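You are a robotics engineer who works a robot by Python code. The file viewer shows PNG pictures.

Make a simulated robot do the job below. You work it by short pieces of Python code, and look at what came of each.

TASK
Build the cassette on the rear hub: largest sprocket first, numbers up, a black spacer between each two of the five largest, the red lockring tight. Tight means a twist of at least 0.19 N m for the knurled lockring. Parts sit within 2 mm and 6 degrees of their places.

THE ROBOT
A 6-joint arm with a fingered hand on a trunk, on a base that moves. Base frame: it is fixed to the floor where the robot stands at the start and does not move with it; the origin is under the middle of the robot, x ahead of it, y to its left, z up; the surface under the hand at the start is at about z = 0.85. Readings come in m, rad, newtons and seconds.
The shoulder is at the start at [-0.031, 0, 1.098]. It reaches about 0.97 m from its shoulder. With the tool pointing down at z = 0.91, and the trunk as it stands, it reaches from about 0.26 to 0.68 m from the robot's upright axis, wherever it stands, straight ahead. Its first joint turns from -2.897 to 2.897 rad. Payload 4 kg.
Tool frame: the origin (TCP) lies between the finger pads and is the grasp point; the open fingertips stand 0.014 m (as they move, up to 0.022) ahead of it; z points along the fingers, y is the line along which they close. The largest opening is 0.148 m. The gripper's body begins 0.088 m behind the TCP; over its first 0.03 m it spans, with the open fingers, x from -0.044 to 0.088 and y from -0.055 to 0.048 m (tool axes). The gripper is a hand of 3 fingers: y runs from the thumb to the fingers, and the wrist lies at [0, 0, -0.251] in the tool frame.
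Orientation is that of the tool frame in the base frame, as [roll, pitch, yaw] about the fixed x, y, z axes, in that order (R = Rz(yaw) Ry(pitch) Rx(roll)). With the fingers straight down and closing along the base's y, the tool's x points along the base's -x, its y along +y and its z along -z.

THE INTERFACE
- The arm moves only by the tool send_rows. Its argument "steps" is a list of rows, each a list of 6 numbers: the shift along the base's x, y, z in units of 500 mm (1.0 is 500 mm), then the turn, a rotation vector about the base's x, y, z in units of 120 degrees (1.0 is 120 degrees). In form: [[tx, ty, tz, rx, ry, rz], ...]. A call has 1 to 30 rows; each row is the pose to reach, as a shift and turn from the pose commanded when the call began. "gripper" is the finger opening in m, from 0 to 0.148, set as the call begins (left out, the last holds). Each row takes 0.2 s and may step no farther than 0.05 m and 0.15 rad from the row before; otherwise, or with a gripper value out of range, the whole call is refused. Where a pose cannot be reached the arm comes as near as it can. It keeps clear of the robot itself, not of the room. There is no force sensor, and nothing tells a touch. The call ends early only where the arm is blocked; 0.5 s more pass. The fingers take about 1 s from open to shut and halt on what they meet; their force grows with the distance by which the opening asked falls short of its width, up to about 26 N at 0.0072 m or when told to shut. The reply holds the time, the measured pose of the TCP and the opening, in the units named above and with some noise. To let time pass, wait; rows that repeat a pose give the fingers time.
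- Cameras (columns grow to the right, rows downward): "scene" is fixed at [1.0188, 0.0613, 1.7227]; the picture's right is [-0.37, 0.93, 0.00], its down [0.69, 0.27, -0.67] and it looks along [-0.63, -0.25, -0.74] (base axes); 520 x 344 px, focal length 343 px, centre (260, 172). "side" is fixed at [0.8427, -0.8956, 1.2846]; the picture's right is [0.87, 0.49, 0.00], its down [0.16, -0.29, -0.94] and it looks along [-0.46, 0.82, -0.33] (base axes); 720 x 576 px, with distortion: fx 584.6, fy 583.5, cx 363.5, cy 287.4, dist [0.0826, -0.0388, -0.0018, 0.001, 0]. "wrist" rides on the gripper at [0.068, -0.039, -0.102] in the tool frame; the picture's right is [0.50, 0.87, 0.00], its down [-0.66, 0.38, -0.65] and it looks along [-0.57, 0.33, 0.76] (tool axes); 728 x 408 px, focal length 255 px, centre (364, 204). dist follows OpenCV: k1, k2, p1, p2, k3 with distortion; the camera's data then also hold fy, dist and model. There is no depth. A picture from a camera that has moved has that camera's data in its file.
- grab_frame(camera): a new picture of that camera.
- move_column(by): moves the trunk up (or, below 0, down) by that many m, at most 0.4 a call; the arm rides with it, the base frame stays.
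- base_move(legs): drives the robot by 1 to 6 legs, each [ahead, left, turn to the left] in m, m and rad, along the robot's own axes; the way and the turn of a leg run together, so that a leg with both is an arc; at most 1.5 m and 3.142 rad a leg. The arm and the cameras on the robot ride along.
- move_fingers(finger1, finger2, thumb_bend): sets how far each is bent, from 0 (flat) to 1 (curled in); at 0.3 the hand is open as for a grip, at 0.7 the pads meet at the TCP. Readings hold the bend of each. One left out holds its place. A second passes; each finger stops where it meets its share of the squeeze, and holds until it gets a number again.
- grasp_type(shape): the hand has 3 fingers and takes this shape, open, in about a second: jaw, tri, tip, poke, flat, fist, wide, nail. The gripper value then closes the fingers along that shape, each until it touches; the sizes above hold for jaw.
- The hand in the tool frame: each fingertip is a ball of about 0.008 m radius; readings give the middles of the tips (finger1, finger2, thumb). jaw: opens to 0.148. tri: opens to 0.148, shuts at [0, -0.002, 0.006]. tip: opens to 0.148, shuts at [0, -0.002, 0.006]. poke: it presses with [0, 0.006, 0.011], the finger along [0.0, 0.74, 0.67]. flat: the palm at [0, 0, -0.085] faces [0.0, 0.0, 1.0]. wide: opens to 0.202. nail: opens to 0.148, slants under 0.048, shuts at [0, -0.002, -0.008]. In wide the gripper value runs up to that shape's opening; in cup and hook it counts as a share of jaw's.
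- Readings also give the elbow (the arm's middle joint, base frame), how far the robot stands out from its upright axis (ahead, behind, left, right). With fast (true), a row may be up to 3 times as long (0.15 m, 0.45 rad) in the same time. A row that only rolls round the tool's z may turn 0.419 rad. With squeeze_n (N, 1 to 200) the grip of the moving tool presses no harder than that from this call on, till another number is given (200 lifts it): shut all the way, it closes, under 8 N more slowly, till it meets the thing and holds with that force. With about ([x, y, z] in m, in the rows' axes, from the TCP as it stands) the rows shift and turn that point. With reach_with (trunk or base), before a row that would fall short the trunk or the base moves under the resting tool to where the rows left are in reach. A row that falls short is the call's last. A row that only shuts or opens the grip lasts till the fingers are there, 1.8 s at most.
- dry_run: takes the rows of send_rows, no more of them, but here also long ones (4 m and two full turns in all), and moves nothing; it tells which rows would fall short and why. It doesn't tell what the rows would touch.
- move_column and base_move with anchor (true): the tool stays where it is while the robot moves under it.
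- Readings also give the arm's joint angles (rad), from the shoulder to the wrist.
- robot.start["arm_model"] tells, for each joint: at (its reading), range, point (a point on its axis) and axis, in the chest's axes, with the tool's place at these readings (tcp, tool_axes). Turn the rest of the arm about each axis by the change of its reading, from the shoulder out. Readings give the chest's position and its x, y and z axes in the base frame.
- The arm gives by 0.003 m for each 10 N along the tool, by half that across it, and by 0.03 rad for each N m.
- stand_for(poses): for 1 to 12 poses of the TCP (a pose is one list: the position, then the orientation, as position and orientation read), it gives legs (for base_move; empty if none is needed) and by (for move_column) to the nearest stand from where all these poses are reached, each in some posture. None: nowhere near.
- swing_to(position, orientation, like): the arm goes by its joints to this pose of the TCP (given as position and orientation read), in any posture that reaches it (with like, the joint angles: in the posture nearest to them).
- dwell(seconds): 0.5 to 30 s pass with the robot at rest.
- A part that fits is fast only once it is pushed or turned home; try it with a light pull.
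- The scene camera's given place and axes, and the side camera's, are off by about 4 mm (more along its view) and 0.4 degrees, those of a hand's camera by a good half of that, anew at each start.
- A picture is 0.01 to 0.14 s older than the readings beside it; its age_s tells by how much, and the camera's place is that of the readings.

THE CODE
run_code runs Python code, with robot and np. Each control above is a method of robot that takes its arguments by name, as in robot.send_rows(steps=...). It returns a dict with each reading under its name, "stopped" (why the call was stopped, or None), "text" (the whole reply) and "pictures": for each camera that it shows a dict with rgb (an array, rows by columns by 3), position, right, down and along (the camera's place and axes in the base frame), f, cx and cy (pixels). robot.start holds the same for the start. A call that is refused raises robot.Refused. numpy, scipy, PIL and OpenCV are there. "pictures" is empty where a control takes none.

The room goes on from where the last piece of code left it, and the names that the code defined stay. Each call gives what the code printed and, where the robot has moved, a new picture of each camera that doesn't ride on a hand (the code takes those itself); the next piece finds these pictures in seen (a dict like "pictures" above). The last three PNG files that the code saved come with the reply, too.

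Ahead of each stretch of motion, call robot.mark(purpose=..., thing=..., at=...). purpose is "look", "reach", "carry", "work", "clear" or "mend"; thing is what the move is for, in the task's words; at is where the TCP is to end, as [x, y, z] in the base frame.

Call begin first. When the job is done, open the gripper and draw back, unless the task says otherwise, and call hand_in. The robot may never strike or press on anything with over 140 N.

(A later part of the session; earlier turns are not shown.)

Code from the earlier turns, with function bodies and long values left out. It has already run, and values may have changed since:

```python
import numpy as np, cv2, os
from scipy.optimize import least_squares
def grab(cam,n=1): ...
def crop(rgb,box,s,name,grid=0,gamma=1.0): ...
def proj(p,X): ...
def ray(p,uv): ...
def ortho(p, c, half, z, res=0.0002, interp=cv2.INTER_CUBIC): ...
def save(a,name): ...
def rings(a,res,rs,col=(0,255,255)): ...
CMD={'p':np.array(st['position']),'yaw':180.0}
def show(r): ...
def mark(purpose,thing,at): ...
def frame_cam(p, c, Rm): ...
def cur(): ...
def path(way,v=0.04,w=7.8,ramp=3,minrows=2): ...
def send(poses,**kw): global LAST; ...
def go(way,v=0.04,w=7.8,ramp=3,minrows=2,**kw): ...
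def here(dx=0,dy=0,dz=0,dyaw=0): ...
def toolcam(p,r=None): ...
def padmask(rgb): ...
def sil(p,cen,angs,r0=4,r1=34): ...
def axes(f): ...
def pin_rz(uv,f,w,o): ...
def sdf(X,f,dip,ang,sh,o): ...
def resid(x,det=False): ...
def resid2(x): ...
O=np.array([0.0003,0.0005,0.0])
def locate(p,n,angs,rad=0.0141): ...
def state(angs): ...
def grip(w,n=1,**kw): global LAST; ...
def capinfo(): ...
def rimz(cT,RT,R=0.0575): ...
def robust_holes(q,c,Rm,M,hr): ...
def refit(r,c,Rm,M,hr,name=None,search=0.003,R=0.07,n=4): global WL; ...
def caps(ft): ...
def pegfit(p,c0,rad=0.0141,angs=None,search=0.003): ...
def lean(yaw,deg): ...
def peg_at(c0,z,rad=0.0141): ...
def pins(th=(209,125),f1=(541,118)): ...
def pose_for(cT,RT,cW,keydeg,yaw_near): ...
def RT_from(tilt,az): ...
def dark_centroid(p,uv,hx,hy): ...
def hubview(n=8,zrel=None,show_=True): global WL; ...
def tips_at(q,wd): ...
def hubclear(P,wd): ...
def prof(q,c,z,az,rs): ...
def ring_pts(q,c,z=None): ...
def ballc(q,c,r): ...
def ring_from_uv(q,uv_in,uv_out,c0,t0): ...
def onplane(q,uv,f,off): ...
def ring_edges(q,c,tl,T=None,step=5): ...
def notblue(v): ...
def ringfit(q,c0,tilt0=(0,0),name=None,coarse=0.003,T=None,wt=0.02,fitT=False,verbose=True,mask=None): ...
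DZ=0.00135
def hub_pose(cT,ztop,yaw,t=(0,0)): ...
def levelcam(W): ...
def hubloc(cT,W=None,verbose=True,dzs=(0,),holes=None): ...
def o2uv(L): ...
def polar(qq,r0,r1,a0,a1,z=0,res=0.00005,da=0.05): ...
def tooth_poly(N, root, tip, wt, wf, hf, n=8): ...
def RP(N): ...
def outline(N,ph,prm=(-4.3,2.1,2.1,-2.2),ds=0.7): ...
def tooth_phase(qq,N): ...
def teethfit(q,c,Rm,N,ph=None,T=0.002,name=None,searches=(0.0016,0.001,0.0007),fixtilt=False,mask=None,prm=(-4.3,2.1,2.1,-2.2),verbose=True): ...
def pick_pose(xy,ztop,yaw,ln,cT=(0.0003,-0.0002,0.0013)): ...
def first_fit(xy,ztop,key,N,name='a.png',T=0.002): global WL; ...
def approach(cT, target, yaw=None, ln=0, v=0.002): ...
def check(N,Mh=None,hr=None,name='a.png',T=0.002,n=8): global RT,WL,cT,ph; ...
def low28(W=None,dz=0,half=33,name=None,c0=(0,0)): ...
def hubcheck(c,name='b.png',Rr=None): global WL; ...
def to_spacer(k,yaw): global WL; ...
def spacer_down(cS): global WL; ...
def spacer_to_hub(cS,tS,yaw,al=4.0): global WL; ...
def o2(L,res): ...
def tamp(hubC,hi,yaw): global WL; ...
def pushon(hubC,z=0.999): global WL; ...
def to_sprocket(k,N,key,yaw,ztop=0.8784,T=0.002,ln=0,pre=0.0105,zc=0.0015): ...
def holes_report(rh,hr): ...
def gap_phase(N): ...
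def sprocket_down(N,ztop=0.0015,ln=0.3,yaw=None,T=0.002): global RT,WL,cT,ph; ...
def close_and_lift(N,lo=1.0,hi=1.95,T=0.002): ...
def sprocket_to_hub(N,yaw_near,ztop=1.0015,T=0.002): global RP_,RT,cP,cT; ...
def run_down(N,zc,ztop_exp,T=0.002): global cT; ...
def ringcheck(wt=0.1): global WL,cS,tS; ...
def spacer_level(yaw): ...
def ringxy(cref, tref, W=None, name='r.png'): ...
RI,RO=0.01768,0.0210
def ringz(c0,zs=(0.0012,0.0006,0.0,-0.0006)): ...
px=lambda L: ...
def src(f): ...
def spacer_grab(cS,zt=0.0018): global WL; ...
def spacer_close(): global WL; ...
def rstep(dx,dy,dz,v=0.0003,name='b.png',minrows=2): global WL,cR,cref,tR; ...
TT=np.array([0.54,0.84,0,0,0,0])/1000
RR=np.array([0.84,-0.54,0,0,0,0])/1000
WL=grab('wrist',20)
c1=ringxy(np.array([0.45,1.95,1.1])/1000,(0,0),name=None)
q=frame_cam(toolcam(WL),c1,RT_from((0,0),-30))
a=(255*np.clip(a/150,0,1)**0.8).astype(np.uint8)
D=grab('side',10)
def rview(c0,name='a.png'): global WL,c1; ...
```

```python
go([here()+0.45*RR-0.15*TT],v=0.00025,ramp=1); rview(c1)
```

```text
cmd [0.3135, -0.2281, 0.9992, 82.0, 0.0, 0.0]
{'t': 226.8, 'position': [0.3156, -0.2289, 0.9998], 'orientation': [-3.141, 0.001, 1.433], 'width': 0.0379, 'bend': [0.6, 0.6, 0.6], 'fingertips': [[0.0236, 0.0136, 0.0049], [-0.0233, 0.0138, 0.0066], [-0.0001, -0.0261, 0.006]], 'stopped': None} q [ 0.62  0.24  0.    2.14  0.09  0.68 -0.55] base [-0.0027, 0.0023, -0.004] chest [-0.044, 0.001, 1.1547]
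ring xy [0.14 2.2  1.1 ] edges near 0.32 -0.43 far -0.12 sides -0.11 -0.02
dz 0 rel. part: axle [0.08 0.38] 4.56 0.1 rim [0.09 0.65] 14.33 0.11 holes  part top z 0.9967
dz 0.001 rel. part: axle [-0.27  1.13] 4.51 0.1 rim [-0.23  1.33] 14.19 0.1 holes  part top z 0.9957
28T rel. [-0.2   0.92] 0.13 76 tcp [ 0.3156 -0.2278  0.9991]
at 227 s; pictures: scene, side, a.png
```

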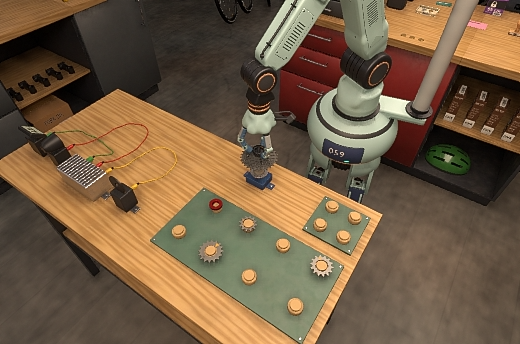

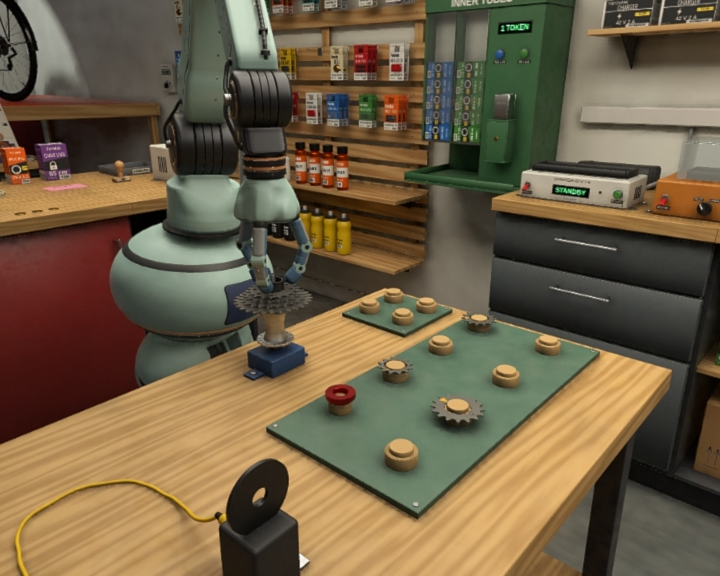

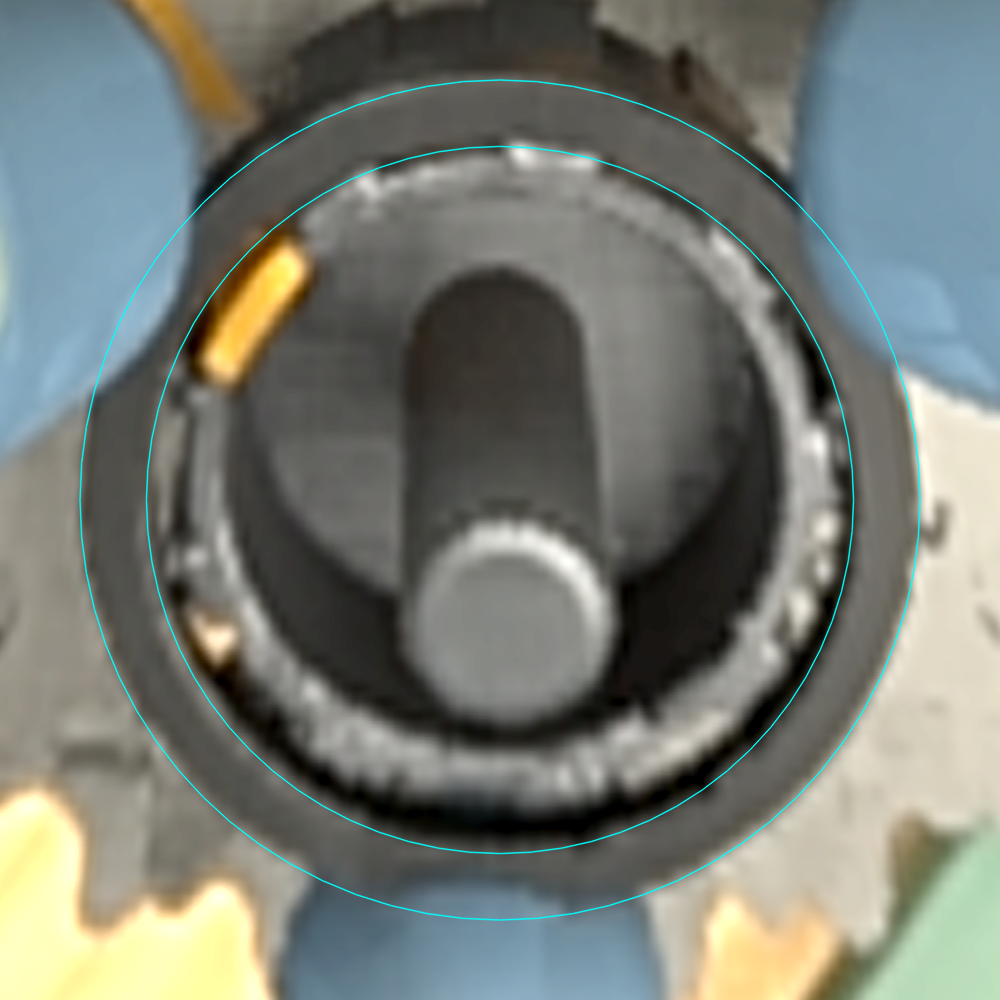

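```python
go([here(dz=-0.0015)],v=0.0006,ramp=1); rview(c1)
```

```text
cmd [0.3135, -0.2281, 0.9977, 82.0, 0.0, 0.0]
{'t': 227.5, 'position': [0.3147, -0.2284, 0.9981], 'orientation': [-3.141, 0.001, 1.433], 'width': 0.0381, 'bend': [0.59, 0.6, 0.6], 'fingertips': [[0.0239, 0.0142, 0.0056], [-0.0233, 0.0138, 0.0066], [-0.0001, -0.0261, 0.006]], 'stopped': None} q [ 0.62  0.24  0.    2.14  0.09  0.68 -0.55] base [-0.0027, 0.0023, -0.004] chest [-0.044, 0.0009, 1.1547]
ring xy [0.38 2.5  1.1 ] edges near 0.3 -0.43 far -0.37 sides -0.17 -0.11
dz 0 rel. part: axle [-0.2   0.63] 4.48 0.08 rim [-0.29  0.88] 14.29 0.1 holes  part top z 0.9952
dz 0.001 rel. part: axle [-0.55  1.39] 4.43 0.08 rim [-0.61  1.57] 14.15 0.1 holes  part top z 0.9942
28T rel. [-0.39  0.9 ] 0.15 74 tcp [ 0.3158 -0.2282  0.9983]
at 228 s; pictures: scene, side, a.png
```

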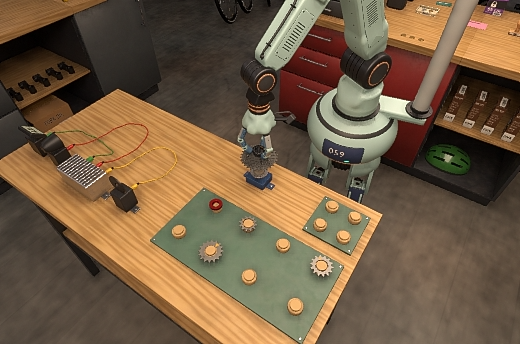

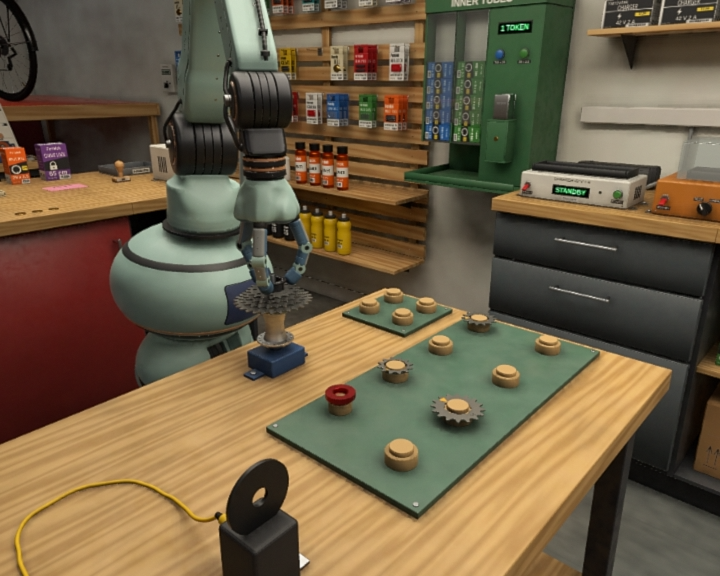

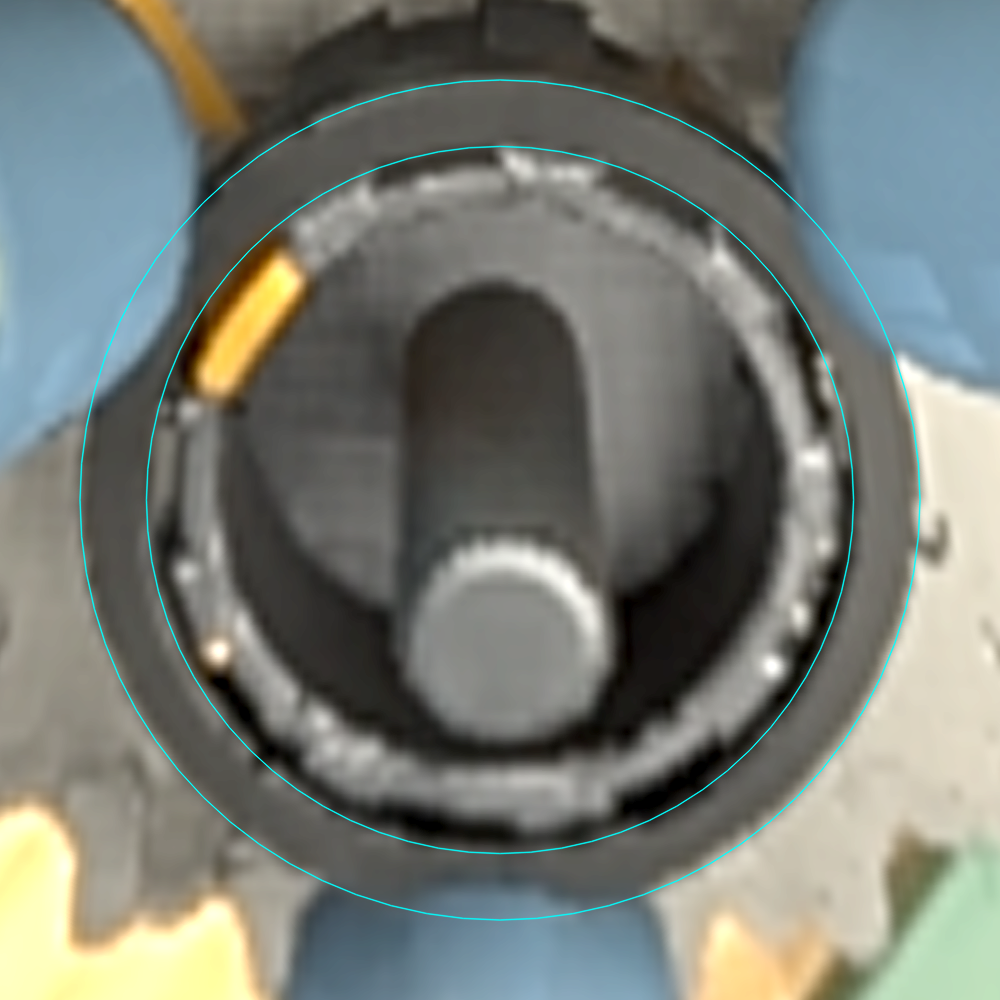

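```python
go([here(dz=0.9958-CMD['p'][2])],v=0.0008,ramp=1); rview(c1,'b.png')
mark('clear','black spacer',here(dz=0.045)); grip(0.054,n=2)
WL=grab('wrist',10); crop(WL['rgb'],(290,95,450,235),7,'w.png',10,0.55)
D=grab('side',8); crop(D['rgb'],(225,235,325,315),10,'d.png',10,0.7)
```

```text
cmd [0.3135, -0.2281, 0.9958, 82.0, 0.0, 0.0]
{'t': 228.3, 'position': [0.3162, -0.2286, 0.9963], 'orientation': [-3.141, 0.001, 1.433], 'width': 0.0378, 'bend': [0.59, 0.6, 0.6], 'fingertips': [[0.0242, 0.015, 0.0059], [-0.0241, 0.014, 0.0058], [-0.0001, -0.0261, 0.006]], 'stopped': None} q [ 0.62  0.25  0.    2.14  0.09  0.67 -0.55] base [-0.0027, 0.0023, -0.004] chest [-0.0441, 0.0009, 1.1547]
ring xy [0.2  1.99 1.1 ] edges near -0.15 -0.16 far 0.07 sides 0.07 -0.03
dz 0 rel. part: axle [-0.02 -0.24] 4.59 0.13 rim [-0.   -0.07] 14.29 0.09 holes  part top z 0.9933
dz 0.001 rel. part: axle [-0.38  0.55] 4.54 0.13 rim [-0.33  0.64] 14.14 0.09 holes  part top z 0.9923
28T rel. [-0.32  0.43] 0.14 73 tcp [ 0.3149 -0.2286  0.9953]
{'t': 229.5, 'position': [0.3166, -0.2288, 0.9964], 'orientation': [-3.141, 0.001, 1.433], 'width': 0.0543, 'bend': [0.55, 0.55, 0.55], 'fingertips': [[0.0303, 0.0173, 0.0056], [-0.0305, 0.0182, 0.0064], [0.0001, -0.0353, 0.006]], 'stopped': None} q [ 0.62  0.25  0.    2.14  0.09  0.67 -0.55] base [-0.0027, 0.0023, -0.004] chest [-0.0439, 0.0009, 1.1547]
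at 230 s; pictures: scene, side, b.png, w.png, d.png
```

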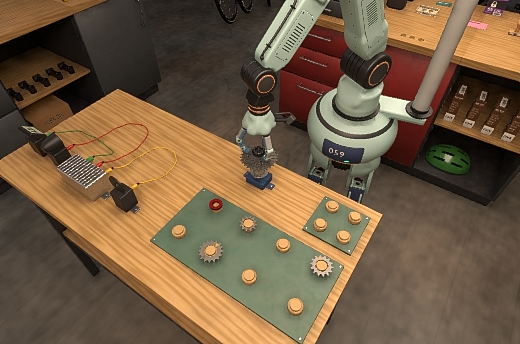

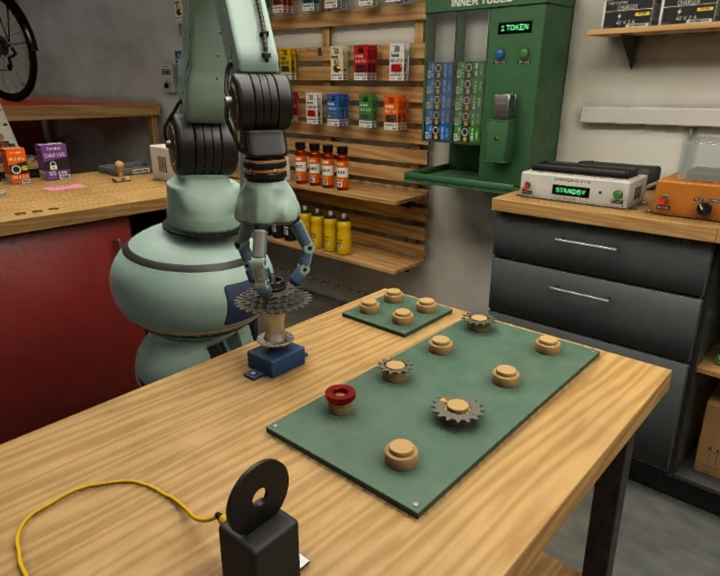

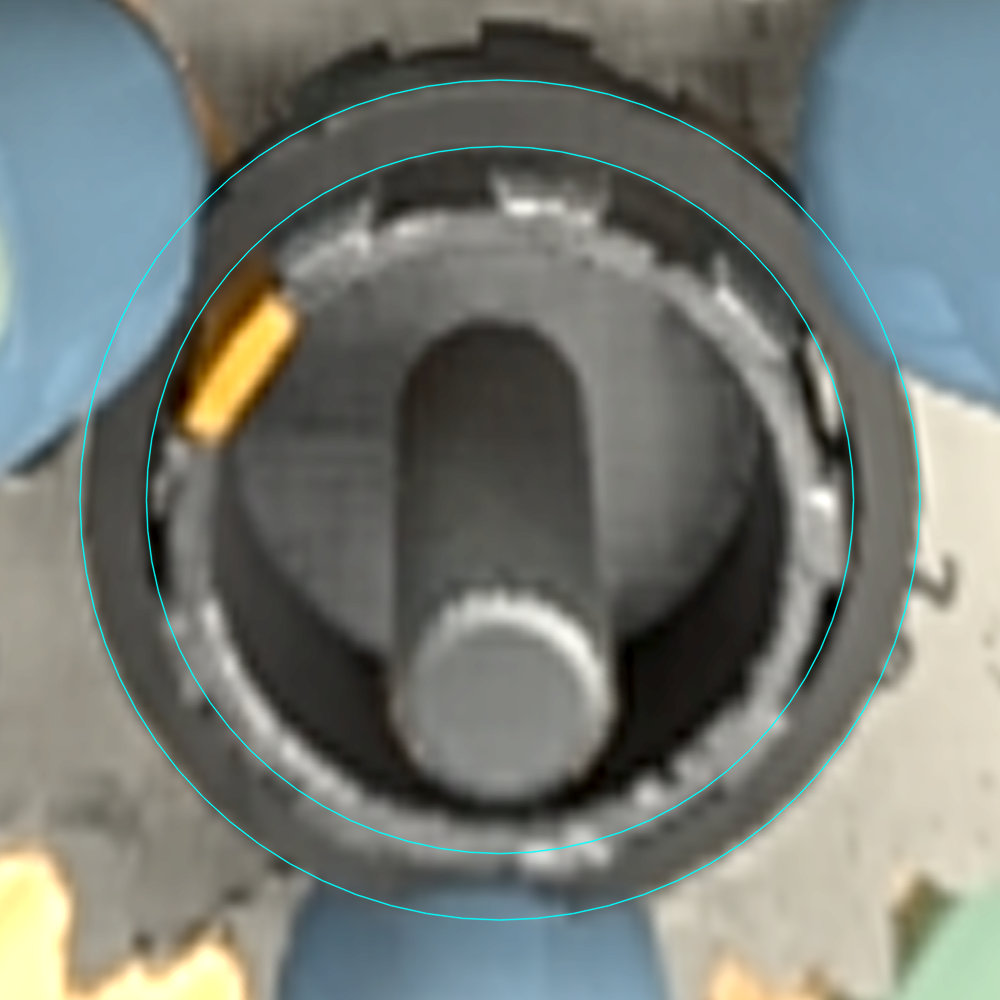

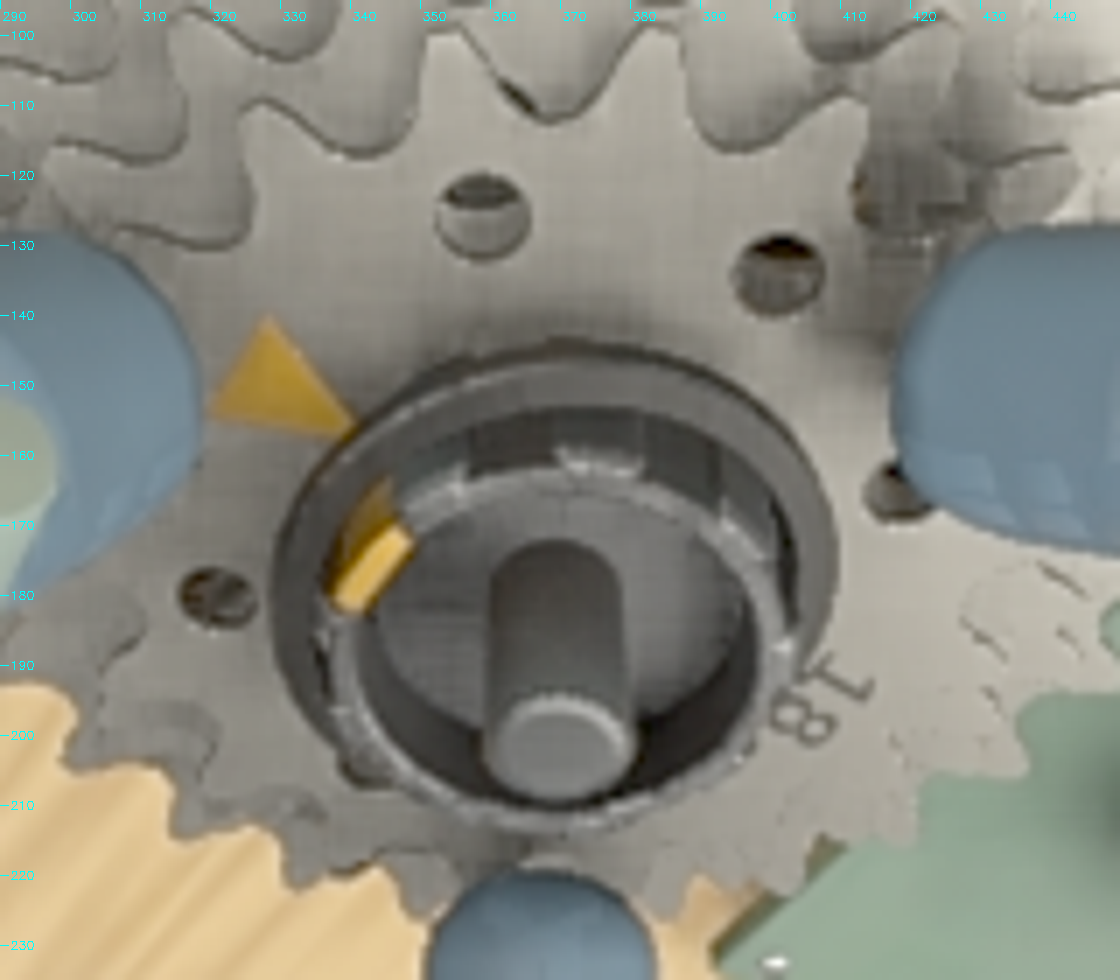

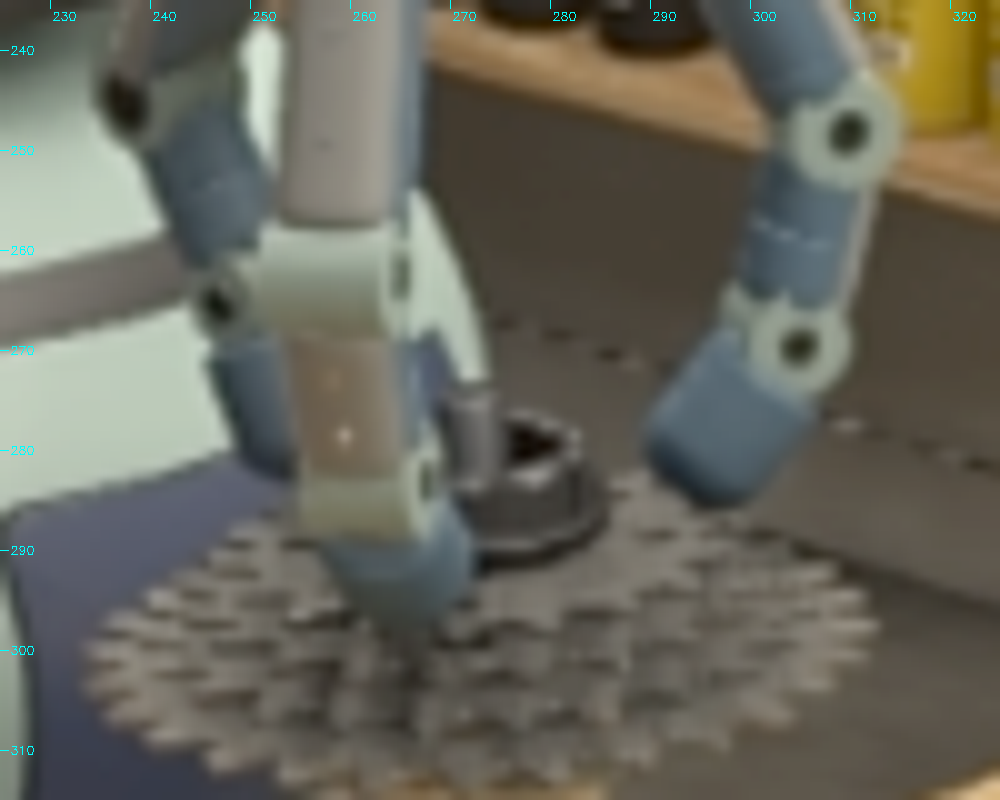

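```python
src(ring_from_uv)
WL=grab('wrist',16); Lq,Rm=levelcam(WL); z0=CMD['p'][2]-DZ-0.0009
k,e,n=low28(dz=0.0005,c0=Rm@c1); print(k)
im=WL['rgb'].copy(); S=7; big=cv2.resize(np.clip(im[95:235,290:450],0,255).astype(np.uint8),None,fx=S,fy=S,interpolation=cv2.INTER_CUBIC); big=(255*(big/255.)**0.55).astype(np.uint8)
t=np.radians(np.arange(0,360,3))
for z,col in [(0.984,(255,0,0)),(0.988,(0,255,0)),(0.992,(0,0,255))]:
    uv=proj(Lq,np.c_[k[0]+RO*np.cos(t),k[1]+RO*np.sin(t),0*t+z-z0])
    for u in uv: cv2.circle(big,(int((u[0]-290+0.5)*S),int((u[1]-95+0.5)*S)),1,col,-1)
save(big,'w.png')
```

```text
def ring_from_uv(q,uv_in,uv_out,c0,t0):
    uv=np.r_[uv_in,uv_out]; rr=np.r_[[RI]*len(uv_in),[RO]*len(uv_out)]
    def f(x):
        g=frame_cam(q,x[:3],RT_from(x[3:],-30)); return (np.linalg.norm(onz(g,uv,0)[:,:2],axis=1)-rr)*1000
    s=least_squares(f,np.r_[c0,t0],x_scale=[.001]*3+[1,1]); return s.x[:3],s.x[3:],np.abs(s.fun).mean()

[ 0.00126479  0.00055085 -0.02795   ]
at 230 s; pictures: w.png
```

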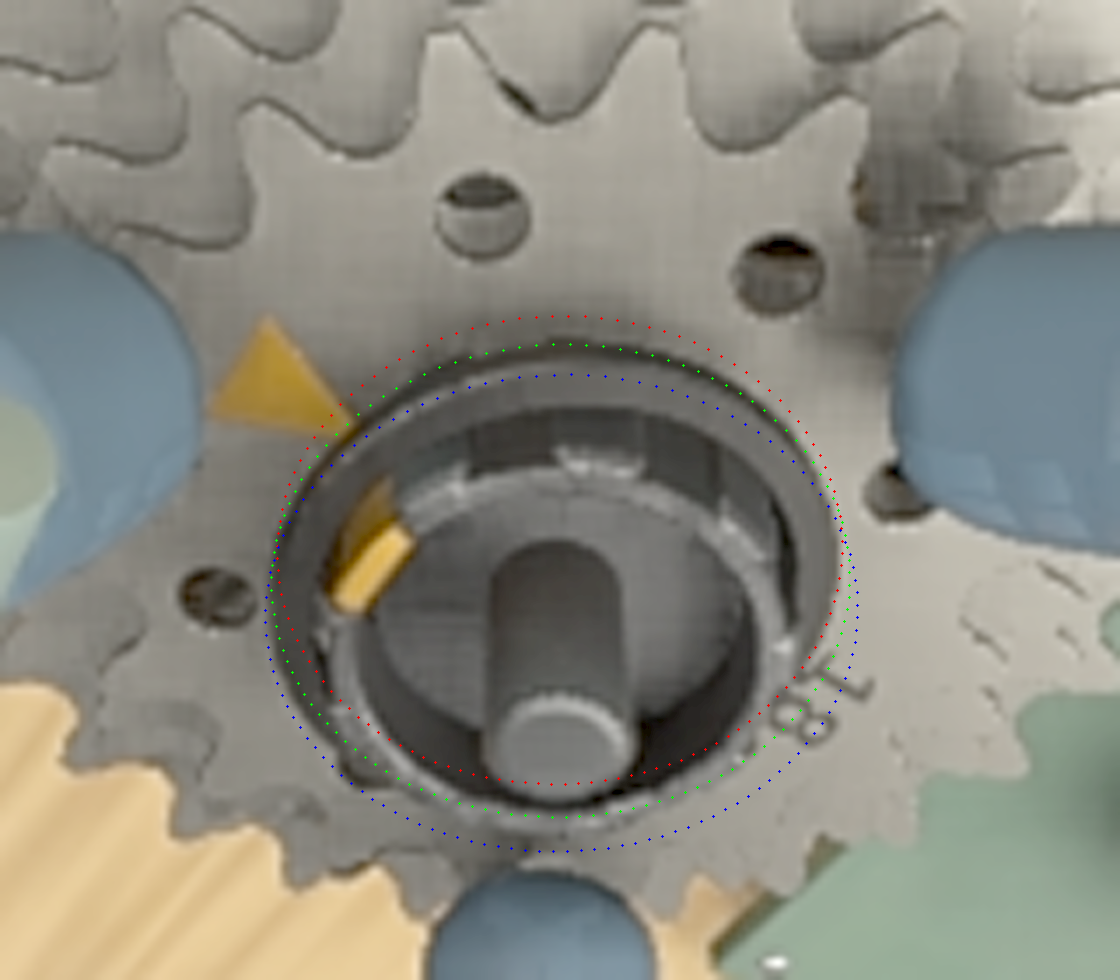

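```python
def U(pts): return np.array([[290+x/7-0.5,95+y/7-0.5] for x,y in pts])
uo=U([(560,358),(650,368),(740,405),(800,460),(835,540),(832,600),(810,650),(470,372),(400,405),(340,452),(272,600),(285,680),(325,745)])
ui=U([(570,408),(660,420),(730,460),(780,520),(795,570),(470,422),(400,462),(315,610),(318,670)])
c,t,e=ring_from_uv(toolcam(WL),ui,uo,[0.001,0.001,0.006],[0,0]); print(c,t,e)
Rr=Rm@RT_from(t,-30); cw=Rm@c; print('centre',cw-k*[1,1,0]+[0,0,z0],'normal',Rr[:,2]); nrm=Rr[:,2]*np.sign(Rr[2,2]); print('high side az',np.degrees(np.arctan2(-nrm[1],-nrm[0])),'tilt',np.degrees(np.arccos(nrm[2])))
print('hub in CMD frame',CMD['p'][:2]+k[:2]-(Rm@O)[:2], 'O',O)
```

```text
[-0.00068043  0.00149034  0.00656753] [-1.78894167 -6.24041715] 0.18246403121068297
centre [ 0.0001208  -0.00144196  0.98698474] normal [0.11085165 0.01725714 0.99368713]
high side az -171.1513454529302 tilt 6.441395349388418
hub in CMD frame [ 0.31419808 -0.22777933] O [0.0003 0.0005 0.    ]
at 230 s; pictures: none, as the robot has not moved
```

```python
uv=np.r_[ui,uo]; rr=np.r_[[RI]*len(ui),[RO]*len(uo)]
from scipy.spatial.transform import Rotation as Ro
def f(x):
    n=np.array([np.radians(x[3]),np.radians(x[4]),1]); n/=np.linalg.norm(n); cc=np.array([k[0]+x[0]/1000,k[1]+x[1]/1000,x[2]-z0])
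    d=ray(Lq,uv); P=Lq['position']+d*(((cc-Lq['position'])@n)/(d@n))[:,None]
    return np.r_[(np.linalg.norm(P-cc,axis=1)-rr)*1000,(x[:2]-[-0.1,0])*1.2]
s=least_squares(f,[0,0,0.987,0,0],x_scale=[1,1,.001,1,1]); print(s.x,np.abs(s.fun).mean(),'high az',np.degrees(np.arctan2(-s.x[4],-s.x[3])),np.hypot(*s.x[3:]))
D=grab('side',16); crop(D['rgb'],(255,265,300,305),22,'d.png',5,0.7)
Sg=grab('scene',16); crop(Sg['rgb'],(240,135,280,175),24,'s.png',5,0.7)
```

```text
[-0.31440799 -0.48392638  0.98813242  7.53356663 -1.10034945] 0.2529973724459682 high az 171.6901633861032 7.613500839008684
at 230 s; pictures: d.png, s.png
```

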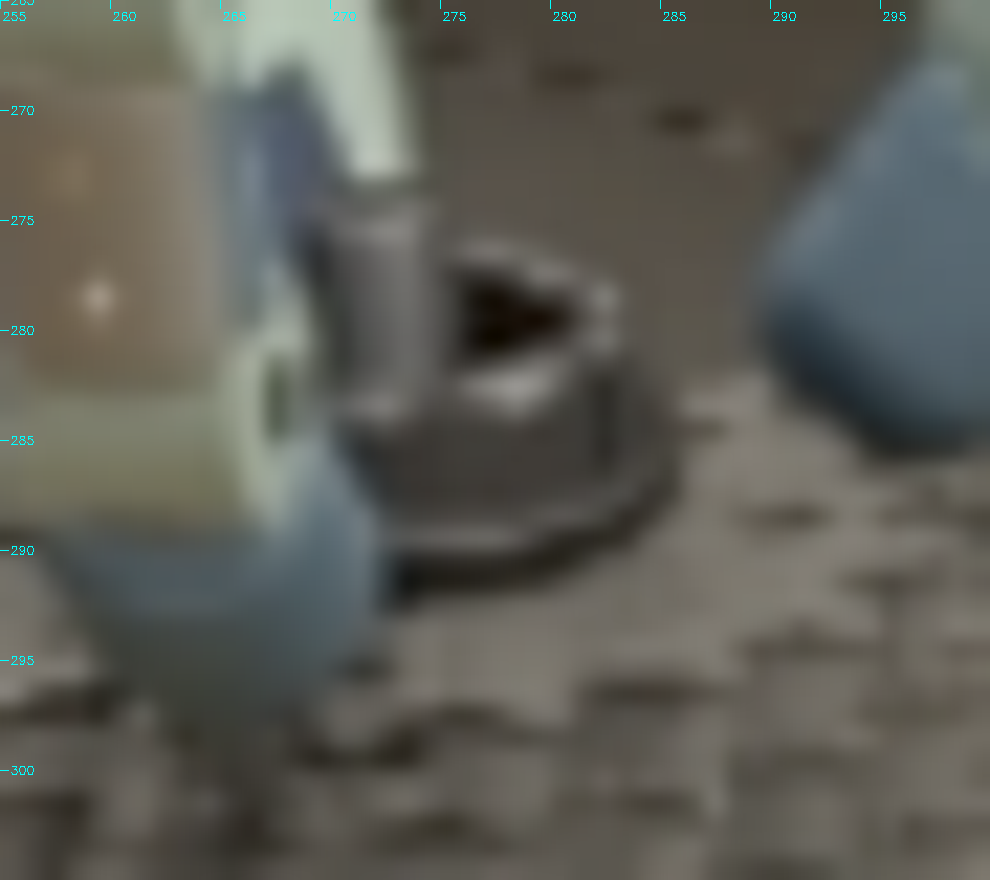

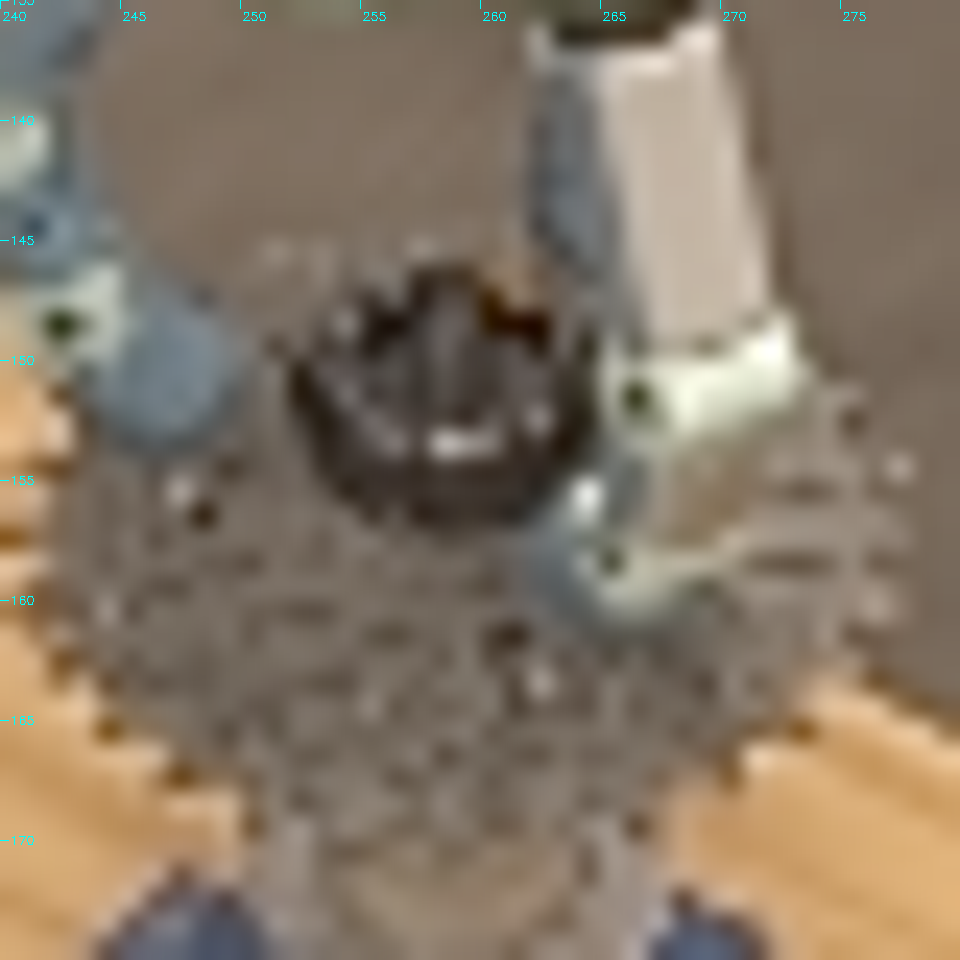

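```python
mark('mend','black spacer',[0.3135,-0.228,0.997])
go([(0.3135,-0.228,1.0045,78,0,0)],v=0.005,ramp=1)
c0=cur(); P=np.r_[[c0],path([(0.3135,-0.228,0.9968,78,0,0)],v=0.002,ramp=2)]
r=send(P,gripper=0.0325,squeeze_n=10); show(r)
WL=grab('wrist',10); crop(WL['rgb'],(290,95,450,235),7,'w.png',10,0.55)
D=grab('side',8); crop(D['rgb'],(225,235,325,315),10,'d.png',10,0.7)
```

```text
cmd [0.3135, -0.228, 1.0045, 78.0, 0.0, 0.0]
{'t': 230.4, 'position': [0.3146, -0.2293, 1.004], 'orientation': [3.139, 0.001, 1.362], 'width': 0.0546, 'bend': [0.55, 0.55, 0.55], 'fingertips': [[0.0303, 0.0173, 0.0056], [-0.0305, 0.0182, 0.0064], [0.0001, -0.0353, 0.006]], 'stopped': None} q [ 0.62  0.23  0.    2.14  0.09  0.69 -0.48] base [-0.0027, 0.0023, -0.004] chest [-0.0439, 0.0009, 1.1547]
{'t': 232.9, 'position': [0.3151, -0.2287, 0.9979], 'orientation': [3.139, 0.001, 1.362], 'width': 0.0325, 'bend': [0.61, 0.61, 0.61], 'fingertips': [[0.0222, 0.0117, 0.0056], [-0.0204, 0.0121, 0.0063], [0.0004, -0.0241, 0.0053]], 'stopped': None} q [ 0.62  0.24  0.    2.14  0.09  0.67 -0.48] base [-0.0027, 0.0023, -0.004] chest [-0.0439, 0.0009, 1.1547]
at 233 s; pictures: scene, side, w.png, d.png
```

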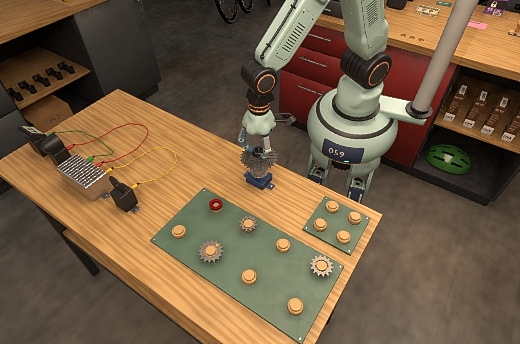

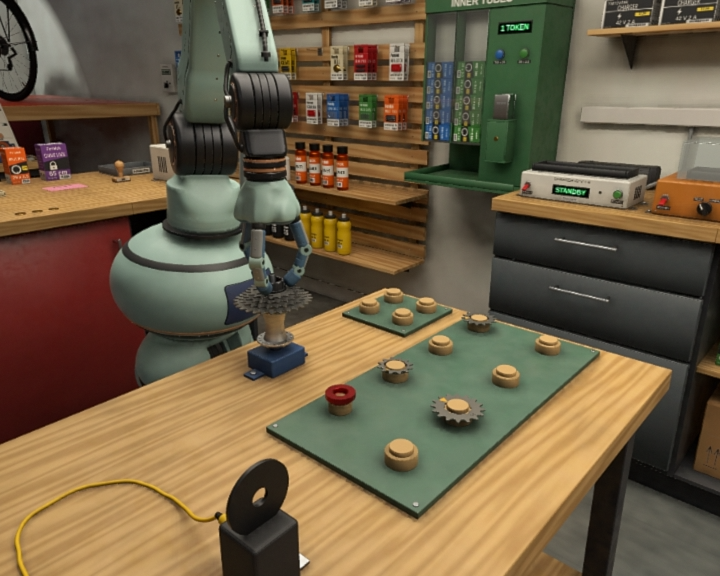

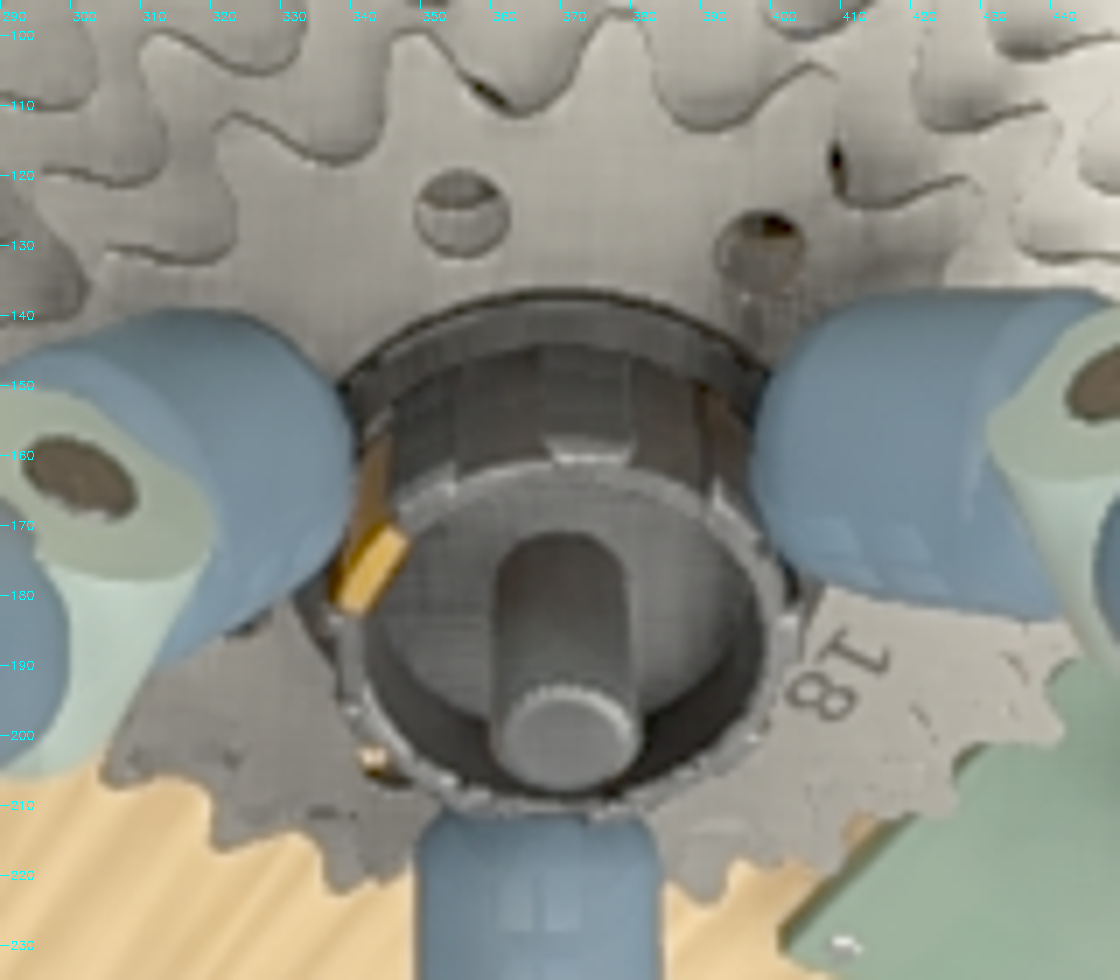

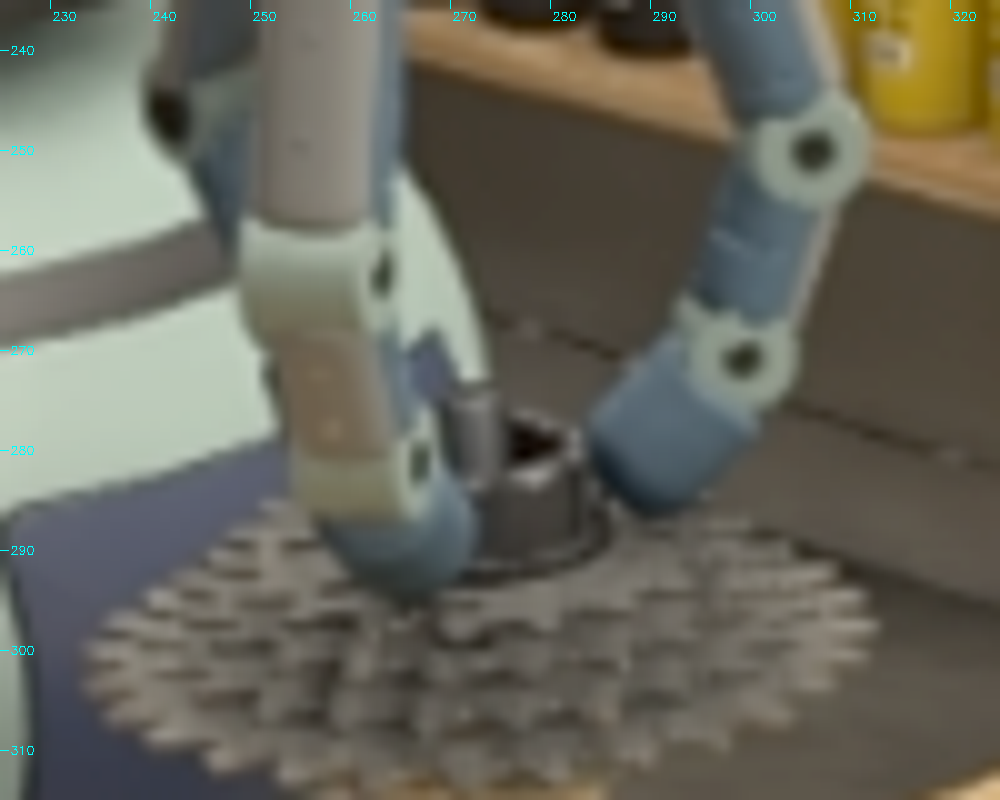

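```python
print(gap_phase(16),gap_phase(14),gap_phase(12),RP(16),RP(14),RP(12))
out=to_sprocket('p16',16,160,160+gap_phase(16)-90)
if out: cT,RT,ph=out
```

```text
6.25 7.857142857142858 10.0 0.03254902618631713 0.028536640967211833 0.024534515987742336
13 every row is in reach 10.2
cmd [0.6226, -0.2484, 0.8862, 76.25, 0.0, 0.0]
{'t': 236.0, 'position': [0.6244, -0.2477, 0.8855], 'orientation': [-3.14, 0.0, 1.33], 'width': 0.0754, 'bend': [0.49, 0.49, 0.5], 'fingertips': [[0.0398, 0.0228, 0.0055], [-0.04, 0.0223, 0.0055], [0.0004, -0.0452, 0.0063]], 'stopped': None} q [ 0.37  1.09  0.    0.85  0.04  1.11 -0.15] base [-0.0027, 0.0023, -0.004] chest [-0.0439, 0.0009, 1.1547]
in tool: centre mm [ 0.3  -0.18  6.5 ] tilt deg [-0.    0.17] key az -83.69 err 0
in tool: centre mm [ 1.19 -0.11  5.97] tilt deg [0.36 0.15] key az -83.69 err 0.11
   phase 7.29 n 279
at 236 s; pictures: scene, side, a.png
```

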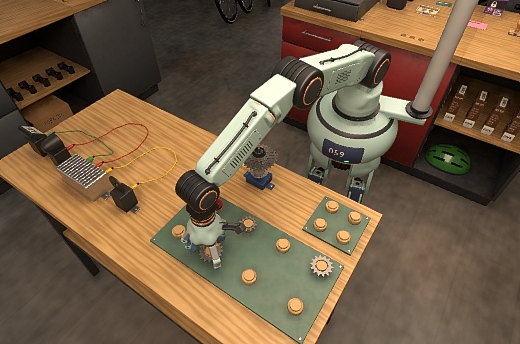

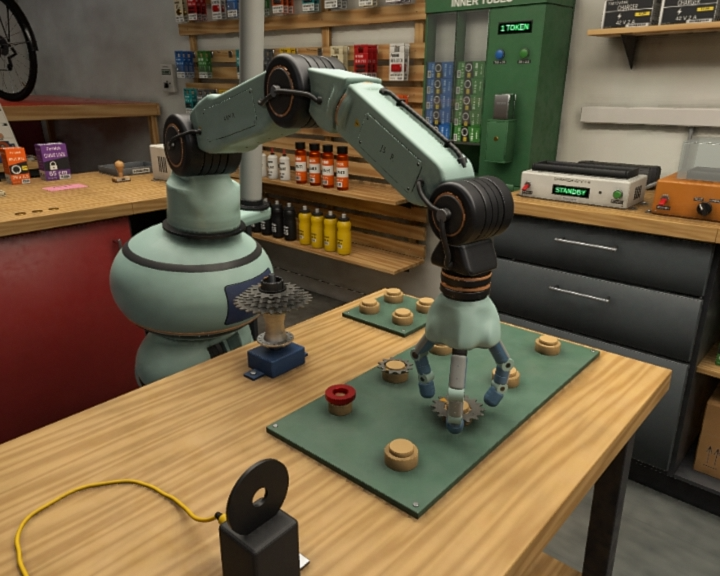

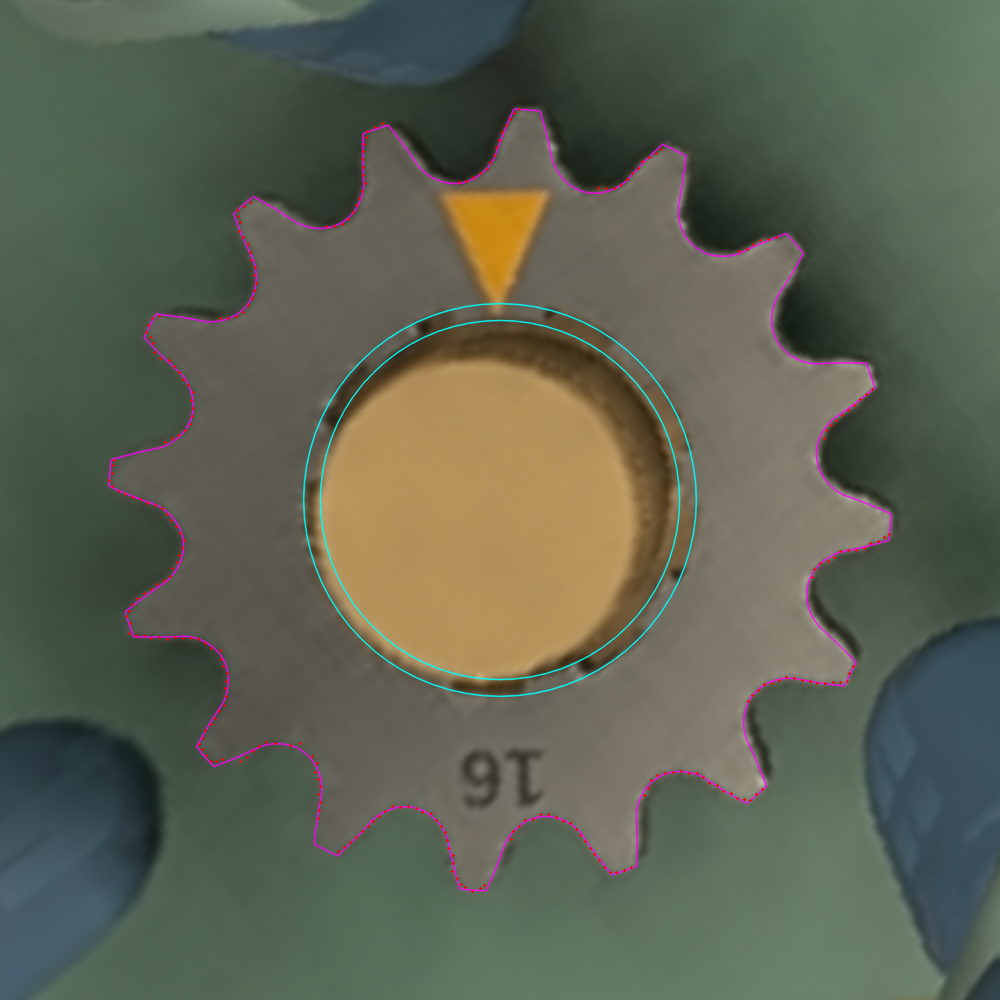

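```python
sprocket_down(16,ztop=0.0013)
print(close_and_lift(16,lo=0.65,hi=1.9))
```

```text
key 160.98 yaw 77.23
cmd [0.6229, -0.2475, 0.8816, 77.2308, -0.0663, -0.2926]
{'t': 236.9, 'position': [0.6245, -0.2487, 0.8817], 'orientation': [3.135, -0.004, 1.345], 'width': 0.0754, 'bend': [0.49, 0.49, 0.5], 'fingertips': [[0.0398, 0.0228, 0.0055], [-0.04, 0.0223, 0.0055], [0.0004, -0.0452, 0.0063]], 'stopped': None} q [ 0.37  1.09  0.    0.87  0.04  1.09 -0.17] base [-0.0027, 0.0023, -0.004] chest [-0.044, 0.0009, 1.1547]
in tool: centre mm [0.65 0.27 2.15] tilt deg [-0.05 -0.14] key az -83.75 err 0.11
   phase 6.35 n 272
   rim z [2.2 2.2 2.1]
height off [2.2 2.2 2.1]
False
at 237 s; pictures: scene, side, a.png
```

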